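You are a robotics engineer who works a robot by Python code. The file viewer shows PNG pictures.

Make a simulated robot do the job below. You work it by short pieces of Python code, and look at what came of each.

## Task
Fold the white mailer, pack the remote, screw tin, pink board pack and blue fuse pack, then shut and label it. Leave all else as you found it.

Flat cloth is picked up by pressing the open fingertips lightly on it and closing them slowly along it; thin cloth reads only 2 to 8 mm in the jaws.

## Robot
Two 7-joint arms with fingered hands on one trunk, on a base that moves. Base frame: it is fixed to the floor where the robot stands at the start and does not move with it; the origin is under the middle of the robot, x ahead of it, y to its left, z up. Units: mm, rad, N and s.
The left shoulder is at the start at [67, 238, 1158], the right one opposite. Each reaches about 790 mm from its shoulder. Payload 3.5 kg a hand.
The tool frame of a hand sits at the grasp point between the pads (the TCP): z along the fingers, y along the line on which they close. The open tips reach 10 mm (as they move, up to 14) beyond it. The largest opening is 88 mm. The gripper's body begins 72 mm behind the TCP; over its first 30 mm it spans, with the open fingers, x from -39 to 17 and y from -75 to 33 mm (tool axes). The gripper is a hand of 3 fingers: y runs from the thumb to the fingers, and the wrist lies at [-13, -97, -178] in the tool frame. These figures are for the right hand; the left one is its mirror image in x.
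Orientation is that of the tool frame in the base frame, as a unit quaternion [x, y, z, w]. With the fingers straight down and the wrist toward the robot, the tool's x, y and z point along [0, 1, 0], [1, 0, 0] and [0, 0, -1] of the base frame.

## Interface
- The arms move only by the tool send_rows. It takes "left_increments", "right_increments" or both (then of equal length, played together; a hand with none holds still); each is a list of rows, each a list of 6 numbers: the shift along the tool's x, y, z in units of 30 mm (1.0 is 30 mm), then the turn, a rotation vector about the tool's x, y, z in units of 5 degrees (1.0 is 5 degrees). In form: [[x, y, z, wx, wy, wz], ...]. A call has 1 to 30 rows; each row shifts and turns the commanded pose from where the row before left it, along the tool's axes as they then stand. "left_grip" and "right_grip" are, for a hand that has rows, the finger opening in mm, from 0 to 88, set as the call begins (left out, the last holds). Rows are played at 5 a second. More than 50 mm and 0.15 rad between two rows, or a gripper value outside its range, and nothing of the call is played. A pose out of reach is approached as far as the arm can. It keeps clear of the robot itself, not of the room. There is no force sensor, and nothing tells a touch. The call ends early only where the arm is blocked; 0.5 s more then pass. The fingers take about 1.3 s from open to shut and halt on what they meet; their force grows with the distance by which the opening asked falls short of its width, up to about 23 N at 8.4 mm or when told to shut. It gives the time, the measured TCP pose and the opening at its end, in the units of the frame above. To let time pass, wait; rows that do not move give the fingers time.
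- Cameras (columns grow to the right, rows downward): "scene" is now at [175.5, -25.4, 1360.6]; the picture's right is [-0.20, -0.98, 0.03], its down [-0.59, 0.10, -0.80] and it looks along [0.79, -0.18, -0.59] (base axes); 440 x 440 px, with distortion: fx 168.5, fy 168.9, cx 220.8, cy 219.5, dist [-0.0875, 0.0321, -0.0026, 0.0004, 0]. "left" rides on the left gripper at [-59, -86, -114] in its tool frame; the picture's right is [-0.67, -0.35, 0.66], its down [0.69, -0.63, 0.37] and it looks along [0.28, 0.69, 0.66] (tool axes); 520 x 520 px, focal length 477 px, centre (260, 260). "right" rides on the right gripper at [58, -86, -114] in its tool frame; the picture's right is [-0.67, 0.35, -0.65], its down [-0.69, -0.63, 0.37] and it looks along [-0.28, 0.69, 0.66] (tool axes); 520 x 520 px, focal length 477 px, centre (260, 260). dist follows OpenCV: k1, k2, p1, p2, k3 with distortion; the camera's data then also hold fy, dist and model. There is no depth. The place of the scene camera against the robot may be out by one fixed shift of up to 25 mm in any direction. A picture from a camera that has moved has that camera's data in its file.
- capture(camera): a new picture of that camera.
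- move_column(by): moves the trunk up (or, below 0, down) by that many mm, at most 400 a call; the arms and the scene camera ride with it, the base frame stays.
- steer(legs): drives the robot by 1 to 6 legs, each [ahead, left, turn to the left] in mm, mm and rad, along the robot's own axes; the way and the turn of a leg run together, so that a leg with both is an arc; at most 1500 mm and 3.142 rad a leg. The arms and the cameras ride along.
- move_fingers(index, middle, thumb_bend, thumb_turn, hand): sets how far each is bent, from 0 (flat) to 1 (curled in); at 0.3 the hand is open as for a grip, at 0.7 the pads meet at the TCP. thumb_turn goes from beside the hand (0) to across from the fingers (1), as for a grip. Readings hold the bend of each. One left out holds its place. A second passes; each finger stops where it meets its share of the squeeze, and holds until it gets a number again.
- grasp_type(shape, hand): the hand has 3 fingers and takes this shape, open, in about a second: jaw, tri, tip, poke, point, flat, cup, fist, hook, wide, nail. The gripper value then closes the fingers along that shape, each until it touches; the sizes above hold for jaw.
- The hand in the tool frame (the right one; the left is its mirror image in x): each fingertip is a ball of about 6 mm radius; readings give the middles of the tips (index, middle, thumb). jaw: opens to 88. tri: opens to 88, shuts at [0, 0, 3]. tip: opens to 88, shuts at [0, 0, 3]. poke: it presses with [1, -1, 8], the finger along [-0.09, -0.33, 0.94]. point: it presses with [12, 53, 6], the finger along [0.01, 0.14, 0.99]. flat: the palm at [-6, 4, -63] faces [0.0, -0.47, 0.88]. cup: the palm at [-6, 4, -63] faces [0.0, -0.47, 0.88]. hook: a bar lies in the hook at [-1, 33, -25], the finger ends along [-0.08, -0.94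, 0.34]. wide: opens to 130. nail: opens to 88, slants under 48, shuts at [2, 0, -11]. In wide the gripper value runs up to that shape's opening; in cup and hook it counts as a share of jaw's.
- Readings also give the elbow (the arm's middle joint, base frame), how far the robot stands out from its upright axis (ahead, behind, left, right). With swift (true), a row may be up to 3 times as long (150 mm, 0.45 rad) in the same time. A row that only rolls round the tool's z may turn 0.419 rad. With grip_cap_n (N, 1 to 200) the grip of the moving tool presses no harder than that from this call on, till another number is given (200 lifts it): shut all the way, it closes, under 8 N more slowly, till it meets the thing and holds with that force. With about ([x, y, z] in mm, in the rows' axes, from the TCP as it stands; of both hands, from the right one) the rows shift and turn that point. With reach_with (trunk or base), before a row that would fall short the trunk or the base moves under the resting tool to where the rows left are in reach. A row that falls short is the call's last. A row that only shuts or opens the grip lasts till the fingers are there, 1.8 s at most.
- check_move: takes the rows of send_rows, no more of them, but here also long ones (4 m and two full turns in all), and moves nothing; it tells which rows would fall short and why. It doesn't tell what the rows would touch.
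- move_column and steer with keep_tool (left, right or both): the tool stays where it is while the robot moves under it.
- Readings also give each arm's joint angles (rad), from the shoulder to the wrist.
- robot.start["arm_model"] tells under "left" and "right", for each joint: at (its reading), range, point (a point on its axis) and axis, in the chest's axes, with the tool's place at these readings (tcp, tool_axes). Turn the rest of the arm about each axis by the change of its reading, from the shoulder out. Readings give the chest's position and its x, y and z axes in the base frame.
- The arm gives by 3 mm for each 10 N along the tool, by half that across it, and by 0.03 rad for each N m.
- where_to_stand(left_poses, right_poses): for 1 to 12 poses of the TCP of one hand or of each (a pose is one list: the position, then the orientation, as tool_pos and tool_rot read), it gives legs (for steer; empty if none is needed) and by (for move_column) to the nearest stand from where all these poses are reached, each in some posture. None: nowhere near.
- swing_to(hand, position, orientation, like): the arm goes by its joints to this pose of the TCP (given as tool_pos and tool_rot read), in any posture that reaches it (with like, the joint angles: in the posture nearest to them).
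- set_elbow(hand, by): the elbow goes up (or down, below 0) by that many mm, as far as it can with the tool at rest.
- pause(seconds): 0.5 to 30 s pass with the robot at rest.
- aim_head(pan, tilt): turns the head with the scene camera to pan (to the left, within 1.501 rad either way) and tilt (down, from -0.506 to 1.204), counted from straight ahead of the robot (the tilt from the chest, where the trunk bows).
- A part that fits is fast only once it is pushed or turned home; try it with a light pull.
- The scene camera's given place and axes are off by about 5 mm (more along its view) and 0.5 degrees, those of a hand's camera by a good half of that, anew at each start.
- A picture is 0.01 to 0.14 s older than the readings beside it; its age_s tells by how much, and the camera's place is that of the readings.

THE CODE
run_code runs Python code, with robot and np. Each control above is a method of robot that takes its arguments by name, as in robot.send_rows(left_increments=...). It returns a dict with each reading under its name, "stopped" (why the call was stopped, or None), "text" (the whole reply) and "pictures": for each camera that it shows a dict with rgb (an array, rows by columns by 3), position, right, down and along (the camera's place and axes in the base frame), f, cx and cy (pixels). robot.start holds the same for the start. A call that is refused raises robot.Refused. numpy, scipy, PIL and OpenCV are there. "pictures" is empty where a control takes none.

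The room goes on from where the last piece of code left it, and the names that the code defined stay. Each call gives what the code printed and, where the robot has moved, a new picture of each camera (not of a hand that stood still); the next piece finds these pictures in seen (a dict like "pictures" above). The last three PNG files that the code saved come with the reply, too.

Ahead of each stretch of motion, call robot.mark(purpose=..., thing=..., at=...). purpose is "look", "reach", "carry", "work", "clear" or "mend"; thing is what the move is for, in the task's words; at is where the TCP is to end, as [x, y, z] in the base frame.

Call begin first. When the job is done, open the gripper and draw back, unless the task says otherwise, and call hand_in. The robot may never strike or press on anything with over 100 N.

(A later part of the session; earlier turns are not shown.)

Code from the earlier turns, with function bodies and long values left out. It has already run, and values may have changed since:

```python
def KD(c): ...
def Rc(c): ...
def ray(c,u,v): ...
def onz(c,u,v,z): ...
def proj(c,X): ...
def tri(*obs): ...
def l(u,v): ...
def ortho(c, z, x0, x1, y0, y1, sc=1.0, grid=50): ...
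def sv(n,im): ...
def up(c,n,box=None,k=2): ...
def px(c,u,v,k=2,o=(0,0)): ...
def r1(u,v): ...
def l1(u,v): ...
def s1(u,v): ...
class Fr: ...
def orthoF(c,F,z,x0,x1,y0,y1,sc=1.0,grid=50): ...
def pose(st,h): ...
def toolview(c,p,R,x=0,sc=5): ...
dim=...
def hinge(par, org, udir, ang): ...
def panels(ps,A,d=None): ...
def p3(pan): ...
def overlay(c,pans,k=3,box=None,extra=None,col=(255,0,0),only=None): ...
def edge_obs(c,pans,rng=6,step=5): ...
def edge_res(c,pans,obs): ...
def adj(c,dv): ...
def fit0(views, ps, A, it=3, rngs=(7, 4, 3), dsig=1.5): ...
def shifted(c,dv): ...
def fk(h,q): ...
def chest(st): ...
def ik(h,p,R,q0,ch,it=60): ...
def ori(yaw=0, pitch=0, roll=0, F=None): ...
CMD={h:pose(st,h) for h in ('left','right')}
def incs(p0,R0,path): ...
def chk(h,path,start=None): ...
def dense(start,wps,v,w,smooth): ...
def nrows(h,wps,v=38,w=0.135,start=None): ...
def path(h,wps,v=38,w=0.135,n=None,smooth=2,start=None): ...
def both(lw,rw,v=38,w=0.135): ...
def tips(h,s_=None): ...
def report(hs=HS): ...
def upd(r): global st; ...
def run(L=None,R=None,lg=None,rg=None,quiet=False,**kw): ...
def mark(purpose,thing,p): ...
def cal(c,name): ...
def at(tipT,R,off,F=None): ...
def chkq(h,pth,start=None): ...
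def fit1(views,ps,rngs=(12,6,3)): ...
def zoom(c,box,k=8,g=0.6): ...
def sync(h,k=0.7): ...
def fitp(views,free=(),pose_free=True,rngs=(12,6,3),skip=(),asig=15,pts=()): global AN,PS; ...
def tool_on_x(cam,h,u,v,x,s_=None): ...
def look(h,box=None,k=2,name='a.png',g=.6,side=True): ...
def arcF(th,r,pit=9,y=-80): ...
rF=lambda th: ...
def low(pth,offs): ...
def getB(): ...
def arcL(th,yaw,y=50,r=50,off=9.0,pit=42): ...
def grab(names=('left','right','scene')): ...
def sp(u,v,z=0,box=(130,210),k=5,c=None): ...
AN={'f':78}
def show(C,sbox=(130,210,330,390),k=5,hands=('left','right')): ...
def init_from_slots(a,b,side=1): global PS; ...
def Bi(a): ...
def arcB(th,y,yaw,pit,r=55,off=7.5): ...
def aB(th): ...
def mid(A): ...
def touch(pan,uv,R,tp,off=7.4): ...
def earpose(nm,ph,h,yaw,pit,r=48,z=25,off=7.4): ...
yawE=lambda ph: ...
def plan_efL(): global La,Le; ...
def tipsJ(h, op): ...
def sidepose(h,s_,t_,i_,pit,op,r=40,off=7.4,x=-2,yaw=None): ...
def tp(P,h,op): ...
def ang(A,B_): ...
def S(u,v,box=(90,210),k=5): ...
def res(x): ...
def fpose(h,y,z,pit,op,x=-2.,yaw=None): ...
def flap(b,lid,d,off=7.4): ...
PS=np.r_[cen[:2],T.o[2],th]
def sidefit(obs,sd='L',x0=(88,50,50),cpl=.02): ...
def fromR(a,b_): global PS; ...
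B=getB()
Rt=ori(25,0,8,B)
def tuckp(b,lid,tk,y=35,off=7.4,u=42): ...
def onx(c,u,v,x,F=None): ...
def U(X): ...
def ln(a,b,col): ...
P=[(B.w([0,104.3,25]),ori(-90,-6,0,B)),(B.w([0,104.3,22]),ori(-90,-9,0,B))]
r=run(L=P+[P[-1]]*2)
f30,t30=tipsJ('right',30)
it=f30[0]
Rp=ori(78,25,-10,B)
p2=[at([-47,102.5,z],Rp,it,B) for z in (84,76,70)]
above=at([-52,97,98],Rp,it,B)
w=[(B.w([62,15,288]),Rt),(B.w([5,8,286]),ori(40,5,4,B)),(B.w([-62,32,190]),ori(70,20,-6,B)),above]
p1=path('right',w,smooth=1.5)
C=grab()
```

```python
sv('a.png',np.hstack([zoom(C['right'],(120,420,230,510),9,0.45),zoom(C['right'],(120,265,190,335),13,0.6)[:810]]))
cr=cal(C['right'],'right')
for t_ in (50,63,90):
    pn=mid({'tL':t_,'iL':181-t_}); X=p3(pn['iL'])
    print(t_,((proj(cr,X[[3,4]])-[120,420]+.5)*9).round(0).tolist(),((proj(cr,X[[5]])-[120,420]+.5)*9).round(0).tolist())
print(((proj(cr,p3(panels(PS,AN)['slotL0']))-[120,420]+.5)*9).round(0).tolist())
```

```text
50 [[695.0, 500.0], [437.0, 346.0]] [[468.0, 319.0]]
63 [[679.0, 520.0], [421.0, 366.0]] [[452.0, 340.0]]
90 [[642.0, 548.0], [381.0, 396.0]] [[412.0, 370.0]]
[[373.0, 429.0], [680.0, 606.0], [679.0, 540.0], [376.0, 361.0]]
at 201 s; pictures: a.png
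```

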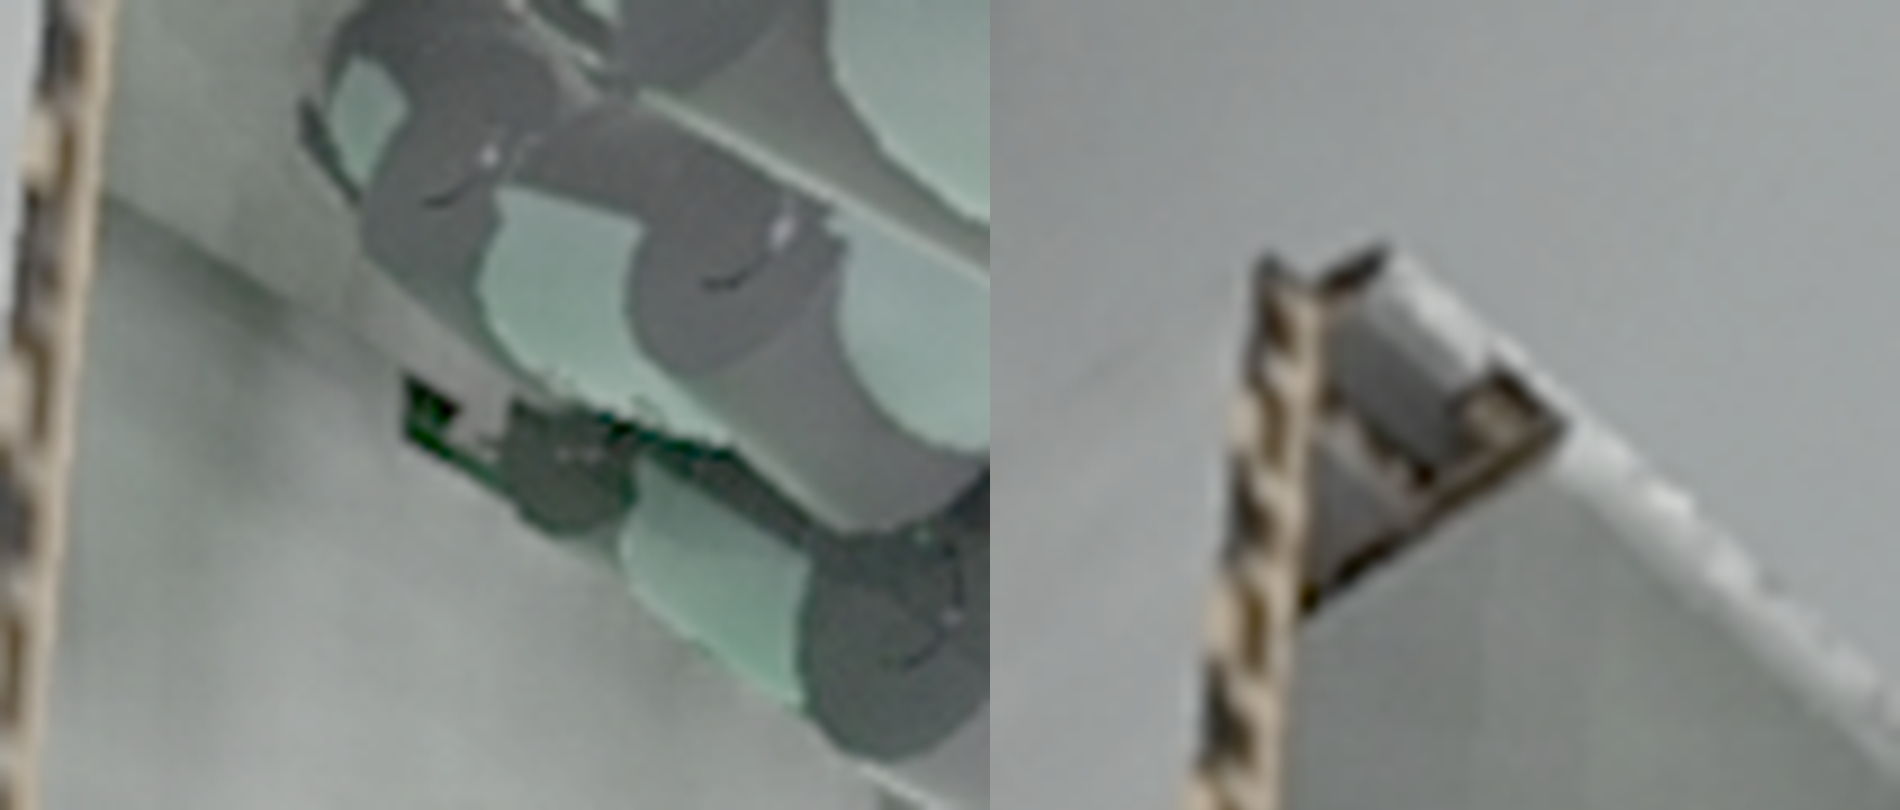

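```python
Z=lambda u,v:(120+(u-990+.5)/13-.5,265+(v+.5)/13-.5)
print([onx(cr,*Z(u,v),-66) for u,v in [(1495,362),(1568,420),(1560,445),(1305,620),(1465,405),(1505,450),(1425,480)]])
print(B.l(tips('left')),B.l(tips('right')))
```

```text
[array([-66. , 103.5,  70.7]), array([-66. ,  99.3,  73.4]), array([-66. ,  98.4,  73.2]), array([-66. ,  97.3,  64.4]), array([-66. , 102.4,  69.7]), array([-66. ,  99.5,  71.2]), array([-66. , 100.2,  68.4])]
[[ -4.5  96.1  26.8]
 [ 10.3  96.6  26.5]
 [  1.7 111.6  28.8]] [[-52.5  94.5  97.7]
 [-39.4  91.7 100. ]
 [-55.8  55.8  82.5]]
at 201 s; pictures: none, as the robot has not moved
```

```python
p2=[at([-46,102,z],Rp,it,B) for z in (86,79,74,70)]
mark('work','press the top of the left side wall down',p2[-1][0])
r=run(R=p2+[p2[-1]],L=[CMD['left']],lg=0,grip_cap_n=12); print([l for l in r['text'].split('\n') if 'click' in l.lower() or 'hear' in l.lower()], set(r.keys())-set(robot.start.keys()))
print(B.l(tips('left')),B.l(tips('right')))
C=grab(); cr=cal(C['right'],'right')
def around(c,cc,X,w,h,k,g=0.5):
    u,v=proj(cc,X)[0]; u=int(np.clip(u-w/2,0,c['rgb'].shape[1]-w)); v=int(np.clip(v-h/2,0,c['rgb'].shape[0]-h)); print((u,v)); return zoom(c,(u,v,u+w,v+h),k,g)
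sv('a.png',np.hstack([around(C['right'],cr,B.w([25,100,0]),100,90,9,.45),around(C['right'],cr,B.w([-60,102,72]),100,90,9,.6)]))
```

```text
t 202.4
left T [-114.8  274.1   23.8] err [ 1.5 -1.4  1.8] [-0.  -0.3  0.1] open 13.9 wide [0.71, 0.69, 0.64, 1.0] 
   tips [[-5.0, 8.1, 0.7], [8.8, 8.8, 0.9], [0.4, -11.0, 1.8]] -> [[-119.5, 266.1, 21.8], [-105.7, 265.8, 21.6], [-114.8, 285.3, 23.7]] 
   q [0.71, 0.71, -0.72, 1.96, 1.66, -1.65, 0.0] elbow [-272.1  576.9  163.8]
right T [-161.6  250.    69. ] err [ 0.3 -0.5  3.6] [ 0.5 -0.2  0. ] open 31.3 wide [0.53, 0.58, 0.56, 1.0] 
   tips [[5.7, 23.9, 4.3], [-9.5, 21.4, 3.0], [0.0, -21.5, 1.1]] -> [[-162.2, 274.3, 74.6], [-148.4, 267.8, 77.1], [-164.7, 231.3, 58.8]] 
   q [0.9, 0.67, -1.22, 2.17, 0.61, -0.74, 0.59] elbow [-234.4 -193.5  179.2]
[] {"left joints allow a turn about the tool's z of", "right joints allow a turn about the tool's z of"}
[[ -3.5  95.   21.8]
 [ 10.3  94.4  21.6]
 [  1.9 114.   23.7]] [[-45.9 104.6  74.6]
 [-32.3  97.6  77.1]
 [-49.8  61.7  58.8]]
(143, 414)
(163, 230)
at 202 s; pictures: scene, right, left, a.png
```

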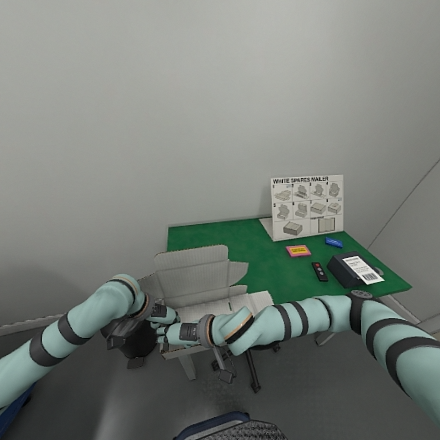

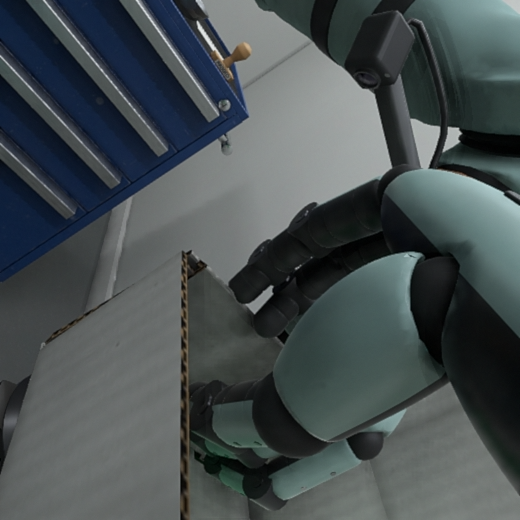

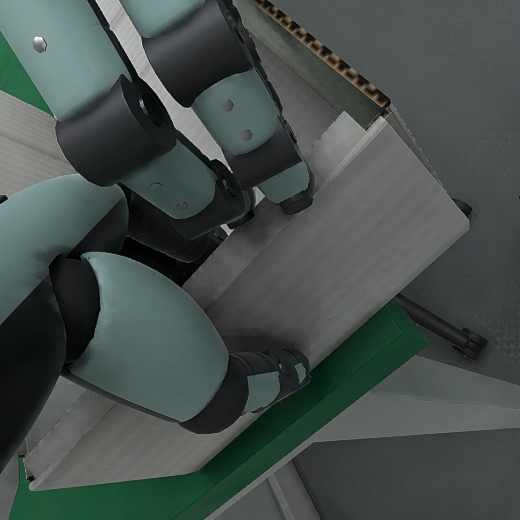

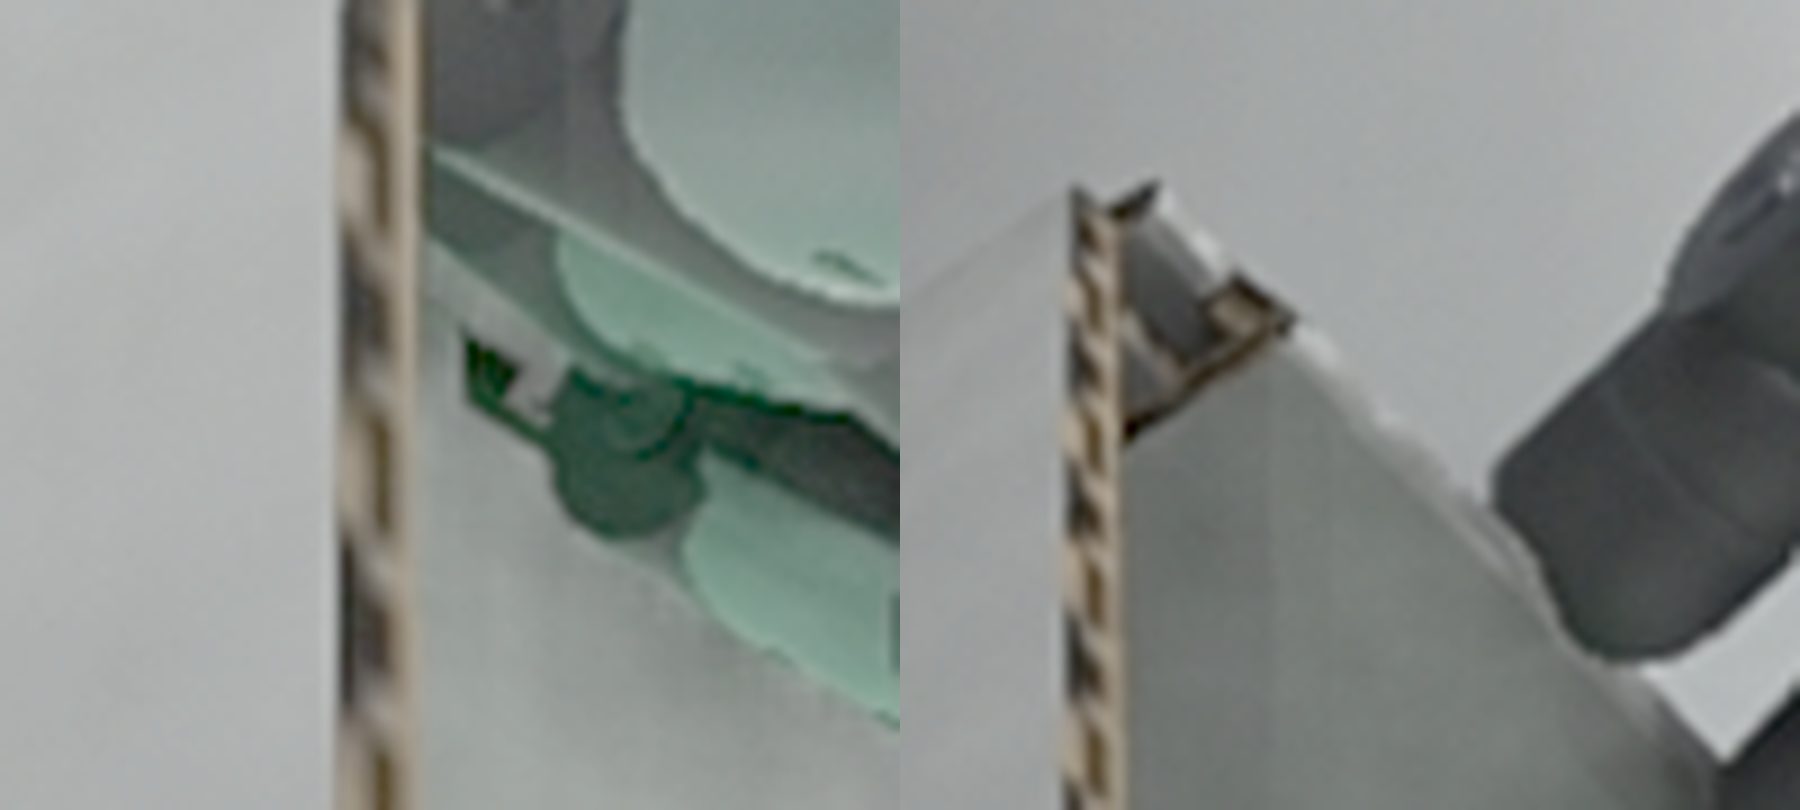

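```python
Z=lambda u,v:(163+(u-900+.5)/9-.5,230+(v+.5)/9-.5)
print([onx(cr,*Z(u,v),-66) for u,v in [(1236,272),(1295,316),(1285,335),(1127,440),(1205,302),(1240,338),(1180,385)]])
AN.update(b=89,lid=1); show(C,sbox=(110,230,290,390),k=6)
```

```text
[array([-66. , 105.3,  71. ]), array([-66. , 100.7,  73.4]), array([-66. , 100. ,  72.9]), array([-66. ,  99.3,  65.8]), array([-66. , 104.6,  69.5]), array([-66. , 101.3,  71. ]), array([-66. , 100.7,  68.2])]
at 202 s; pictures: s.png, h.png
```

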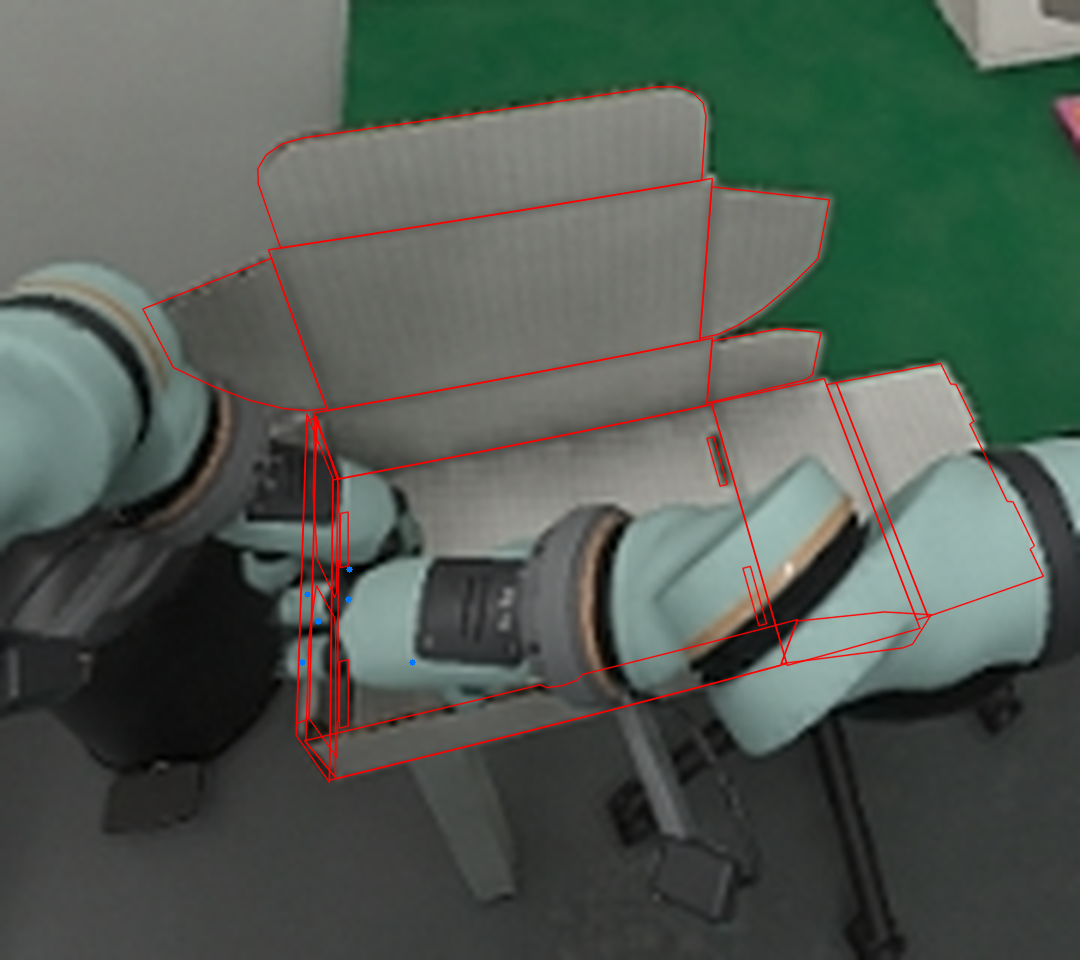

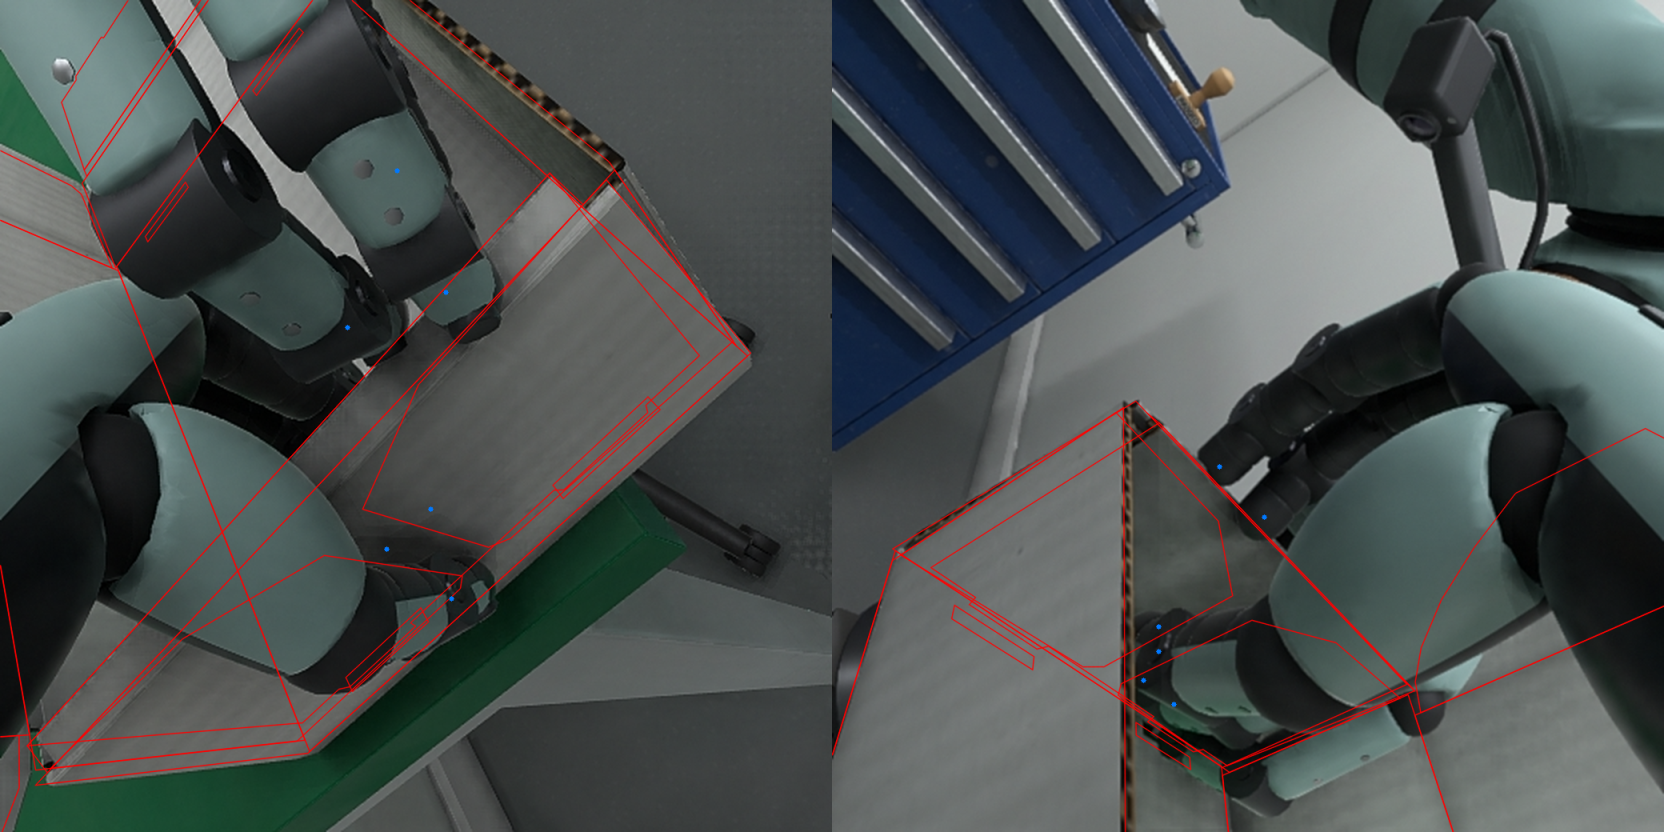

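```python
p2=[at([-46,99,71],Rp,it,B),at([-46,98,68],Rp,it,B),at([-46,98,65.5],Rp,it,B)]
mark('work','press the top of the left side wall down',p2[-1][0])
r=run(R=p2+[p2[-1]],L=[(B.w([0,104.3,19.5]),CMD['left'][1])]); print([l for l in r['text'].split('\n') if 'click' in l.lower() or 'hear' in l.lower()], set(r.keys())-set(robot.start.keys()))
print(B.l(tips('left')),B.l(tips('right')))
C=grab(); cr=cal(C['right'],'right')
sv('a.png',np.hstack([around(C['right'],cr,B.w([25,100,0]),100,90,9,.45),around(C['right'],cr,B.w([-60,102,72]),100,90,9,.6)]))
```

```text
t 203.7
left T [-115.2  273.5   21.3] err [ 1.1 -2.   1.8] [-0.  -0.3  0.1] open 13.2 wide [0.7, 0.69, 0.64, 1.0] 
   tips [[-5.0, 8.1, 0.7], [9.4, 9.4, 2.7], [1.6, -8.6, 1.2]] -> [[-119.9, 265.4, 19.3], [-105.5, 264.9, 17.2], [-113.9, 282.2, 21.5]] 
   q [0.71, 0.71, -0.72, 1.96, 1.66, -1.65, -0.01] elbow [-272.1  572.1  162.6]
right T [-162.4  247.3   67. ] err [-0.6  0.8  6.1] [ 1.  -0.2  0. ] open 32.4 wide [0.52, 0.56, 0.56, 1.0] 
   tips [[5.4, 26.6, 4.0], [-9.3, 20.7, 3.7], [0.0, -21.5, 1.1]] -> [[-162.3, 273.8, 74.3], [-149.3, 264.8, 74.3], [-165.5, 228.7, 56.6]] 
   q [0.88, 0.69, -1.22, 2.17, 0.6, -0.71, 0.57] elbow [-237.4 -199.4  181.3]
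[] {"left joints allow a turn about the tool's z of", "right joints allow a turn about the tool's z of"}
[[ -4.   94.4  19.3]
 [ 10.5  93.4  17.2]
 [  2.6 110.9  21.5]] [[-46.  104.1  74.3]
 [-33.3  94.7  74.3]
 [-50.6  59.2  56.6]]
(150, 409)
(172, 222)
at 204 s; pictures: scene, a.png
```

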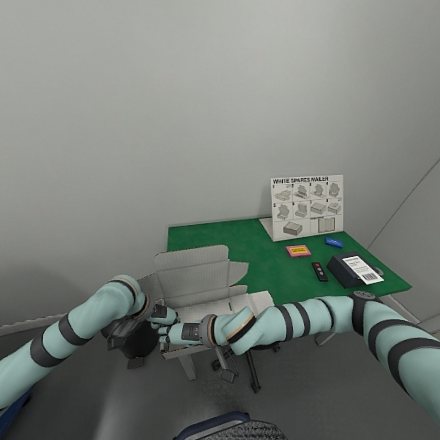

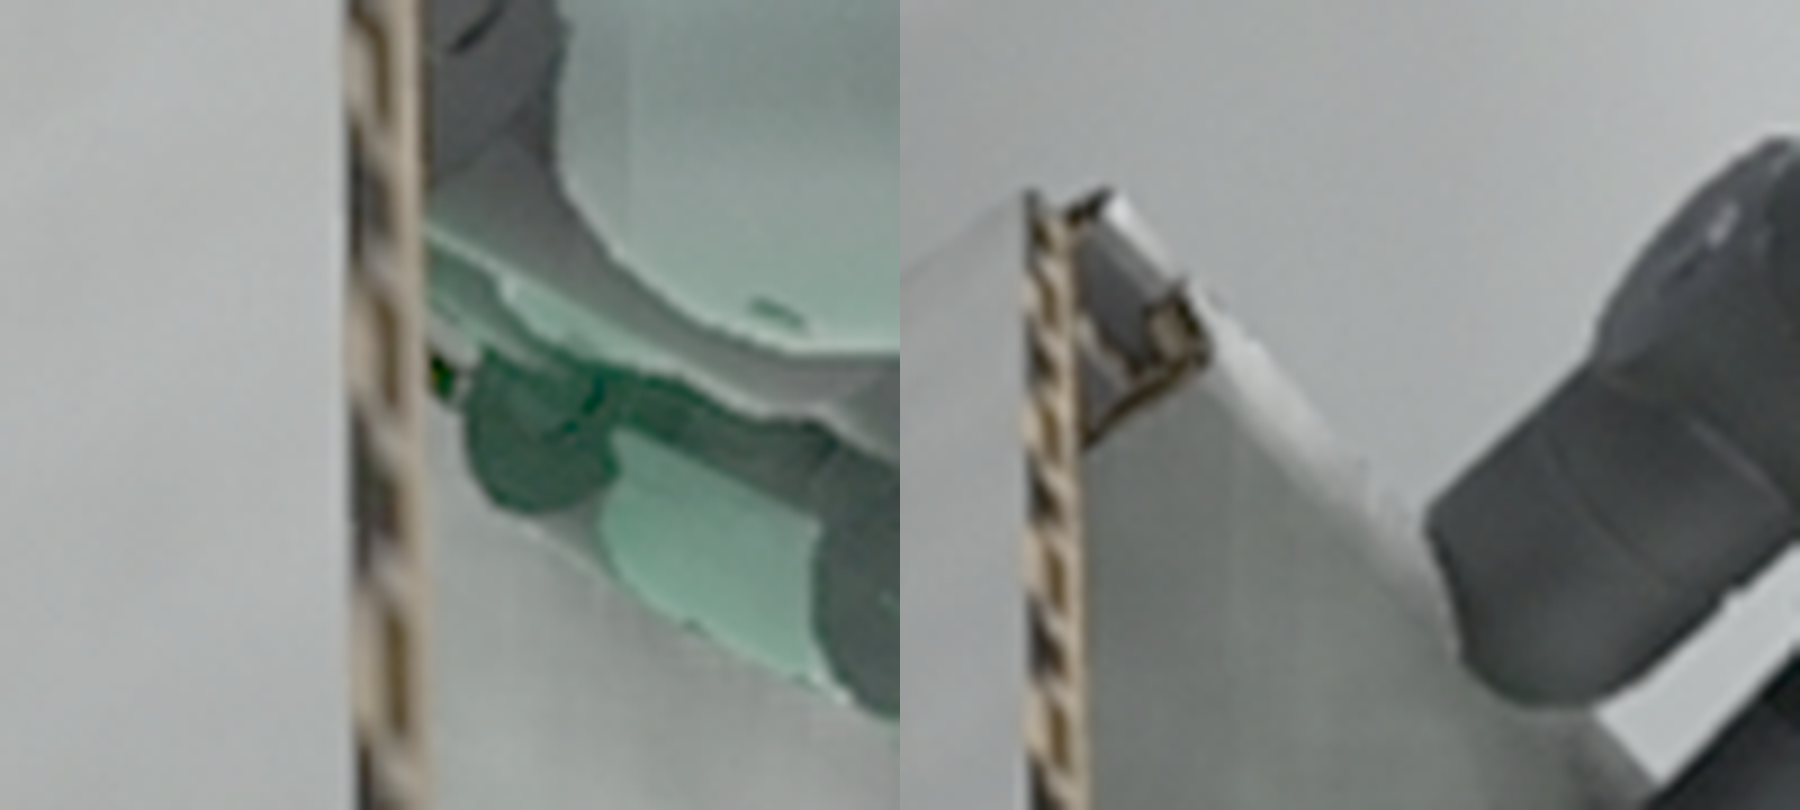

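```python
Z=lambda u,v:(172+(u-900+.5)/9-.5,222+(v+.5)/9-.5)
print([onx(cr,*Z(u,v),-66) for u,v in [(1180,282),(1212,345),(1205,365),(1085,450),(1145,312),(1165,350),(1130,378)]])
sv('b.png',np.hstack([around(C['right'],cr,B.w([-64,102,68]),45,45,20,.6),zoom(C['left'],(310,80,410,180),9,0.8)]))
```

```text
[array([-66. , 106.9,  68.3]), array([-66. , 101.9,  69.5]), array([-66. , 101. ,  69.2]), array([-66. , 100.2,  63.6]), array([-66. , 106.3,  66.6]), array([-66. , 103.3,  67.4]), array([-66. , 102.9,  65.8])]
(183, 243)
at 204 s; pictures: b.png
```

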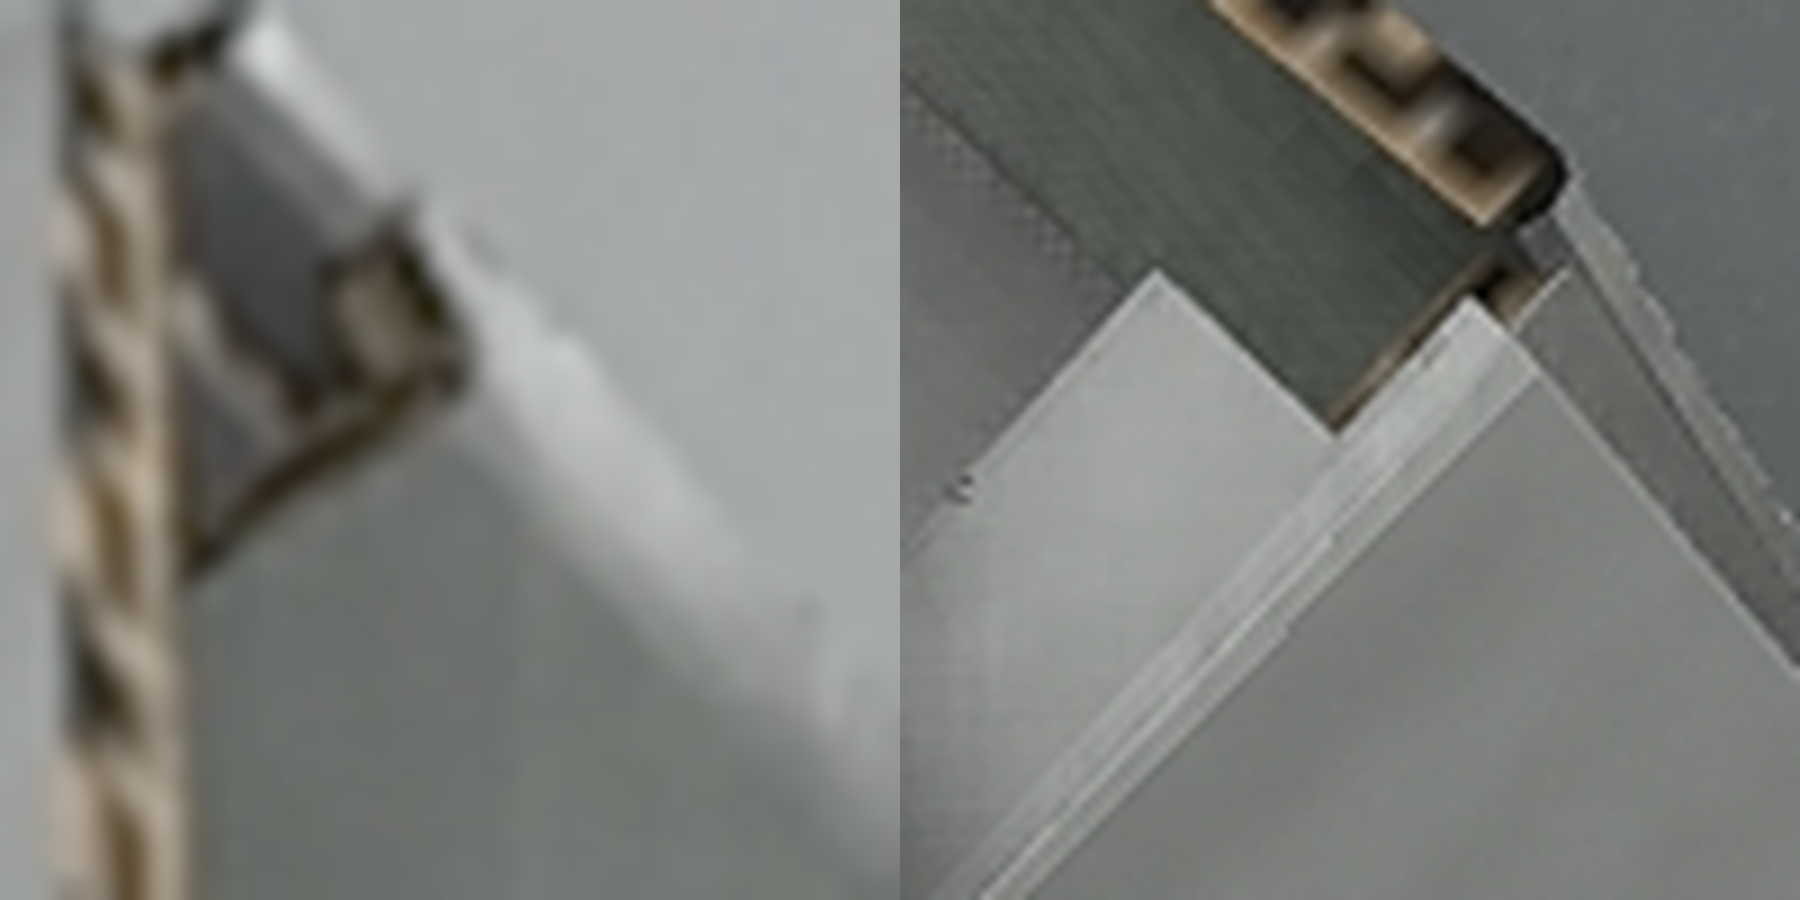

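```python
p2=[at([-45.5,97,63],Rp,it,B),at([-45,96.5,61.5],Rp,it,B)]
mark('work','press the top of the left side wall down',p2[-1][0])
r=run(R=p2+[p2[-1]],L=[(B.w([0,104.3,17.5]),CMD['left'][1])]); print([l for l in r['text'].split('\n') if 'click' in l.lower() or 'hear' in l.lower()], set(r.keys())-set(robot.start.keys()))
print(B.l(tips('left')),B.l(tips('right')))
C=grab(); cr=cal(C['right'],'right')
sv('b.png',np.hstack([around(C['right'],cr,B.w([-64,102,68]),45,45,20,.6),around(C['right'],cr,B.w([25,100,0]),100,100,9,.45)]))
```

```text
t 204.8
left T [-116.6  273.2   19.9] err [-0.3 -2.2  2.4] [-0.2 -0.3  0.1] open 12.1 wide [0.7, 0.69, 0.66, 1.0] 
   tips [[-5.0, 8.1, 0.7], [8.9, 9.2, 0.6], [1.2, -8.4, 2.4]] -> [[-121.3, 265.2, 17.9], [-107.4, 264.5, 18.0], [-115.7, 281.9, 18.8]] 
   q [0.7, 0.7, -0.72, 1.95, 1.65, -1.64, -0.01] elbow [-274.2  573.5  162.5]
right T [-162.2  246.9   66.5] err [-1.5  1.9  9.6] [ 1.7 -0.3  0.3] open 33.2 wide [0.52, 0.55, 0.56, 1.0] 
   tips [[6.0, 25.7, 4.2], [-9.3, 22.0, 2.3], [0.0, -21.5, 1.1]] -> [[-163.0, 272.7, 73.4], [-149.4, 265.0, 75.8], [-165.3, 228.5, 55.9]] 
   q [0.88, 0.69, -1.22, 2.16, 0.6, -0.69, 0.56] elbow [-240.8 -200.   182.9]
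[] {"left joints allow a turn about the tool's z of", "right joints allow a turn about the tool's z of"}
[[ -5.4  94.2  17.9]
 [  8.5  93.1  18. ]
 [  0.8 110.8  18.8]] [[-46.8 103.1  73.4]
 [-33.4  94.8  75.8]
 [-50.4  58.9  55.9]]
(179, 238)
(147, 402)
at 205 s; pictures: scene, b.png
```

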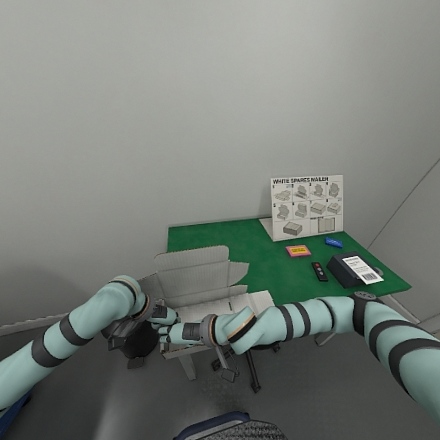

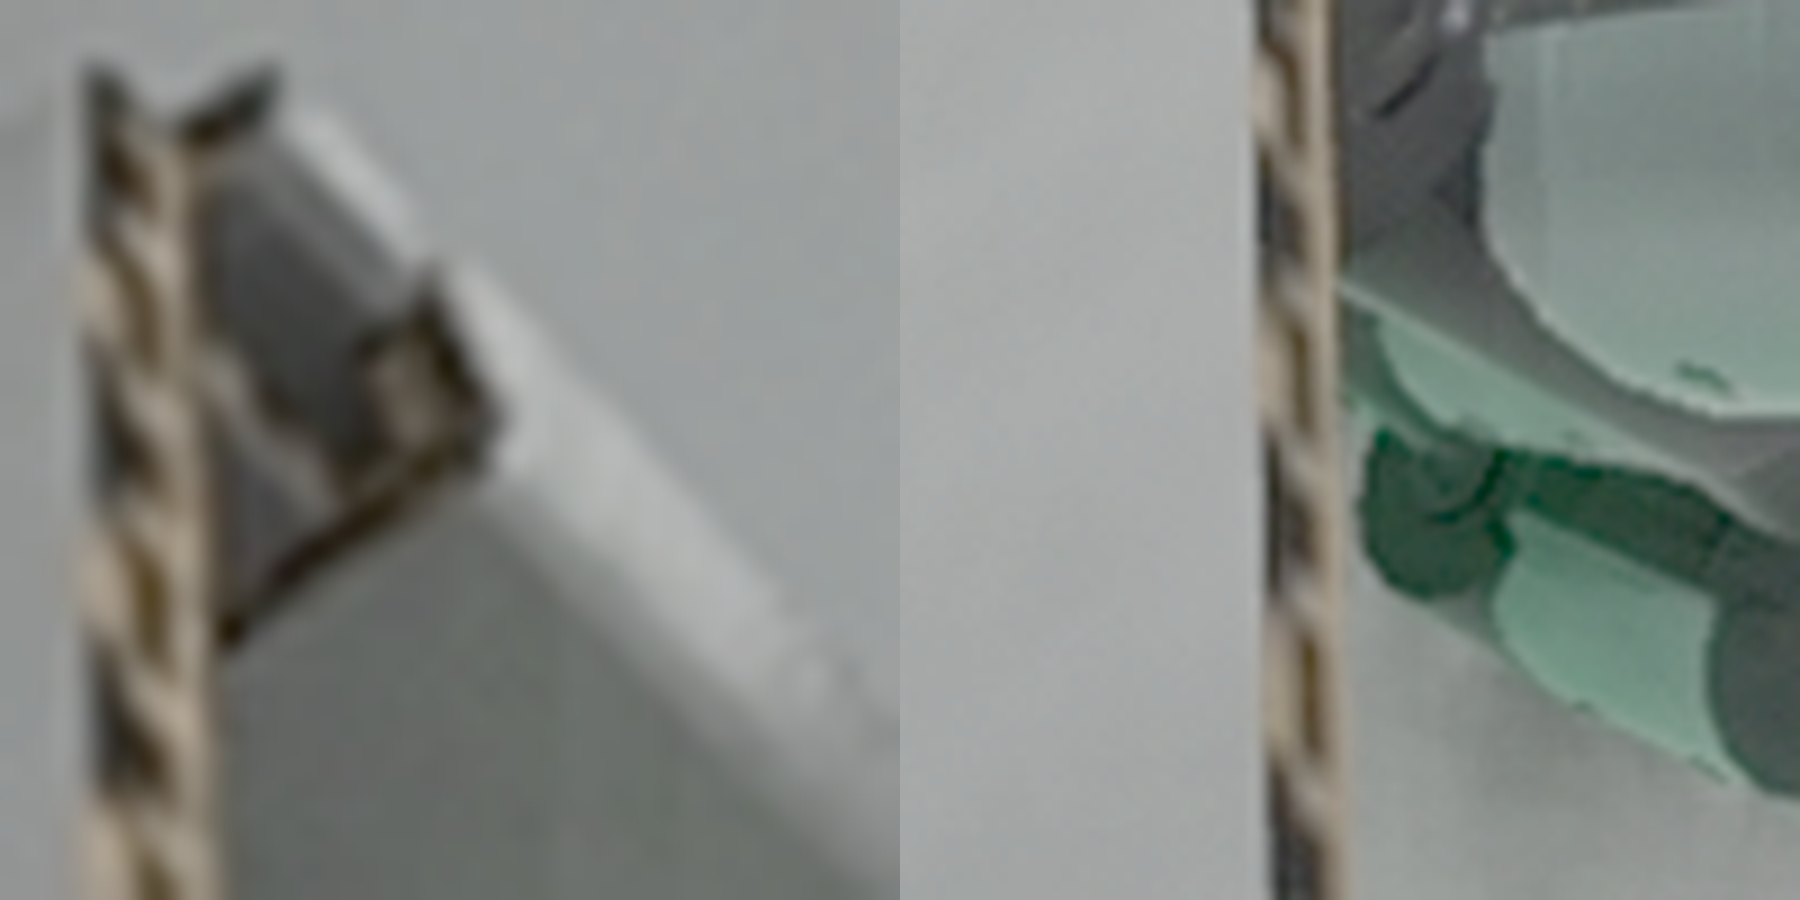

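```python
upd(robot.pause(seconds=5))
lp=[(B.w([0,103.5,24]),ori(-90,-7,0,B)),(B.w([0,103.5,34]),ori(-90,-4,0,B)),(B.w([0,103.5,50]),ori(-90,-1,0,B))]
mark('clear','left side wall',lp[-1][0])
run(R=[at([-45.5,98,66],Rp,it,B)],L=[(B.w([0,103.8,20]),CMD['left'][1])],lg=34,grip_cap_n=200,quiet=True)
rp=[at([-48,98,78],Rp,it,B),at([-50,90,96],Rp,it,B),at([-50,70,112],Rp,it,B)]
run(R=rp,L=lp)
C=grab(); cr=cal(C['right'],'right'); AN.update(tL=78,iL=103)
show(C,sbox=(110,230,290,390),k=6)
sv('b.png',np.hstack([around(C['right'],cr,B.w([-64,102,68]),45,45,20,.6),around(C['right'],cr,B.w([25,100,0]),100,100,9,.45)]))
```

```text
t 213.0
left T [-115.5  273.6   49.4] err [ 0.8 -1.1 -0.6] [ 0.4 -0.1 -0.1] open 33.5 wide [0.55, 0.55, 0.53, 1.0] 
   tips [[-4.5, 23.0, 4.3], [9.1, 22.4, 2.8], [0.5, -24.5, 2.5]] -> [[-119.3, 250.6, 44.5], [-105.7, 251.5, 46.1], [-115.7, 298.1, 47.5]] 
   q [0.66, 0.74, -0.62, 2.0, 1.74, -1.58, -0.08] elbow [-284.5  584.1  165.5]
right T [-166.1  217.   107.7] err [-1.2 -1.4  0.3] [-0.1  0.  -0.1] open 29.9 wide [0.56, 0.57, 0.57, 1.0] 
   tips [[5.7, 20.7, 3.7], [-10.0, 20.5, 2.6], [-0.5, -21.7, 2.9]] -> [[-167.3, 238.3, 112.2], [-152.6, 233.8, 115.6], [-168.5, 198.6, 96.0]] 
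   q [0.94, 0.81, -1.17, 2.31, 0.71, -0.78, 0.62] elbow [-235.7 -225.5  216.9]
(109, 247)
(96, 379)
at 213 s; pictures: scene, right, left, s.png, h.png, b.png
```

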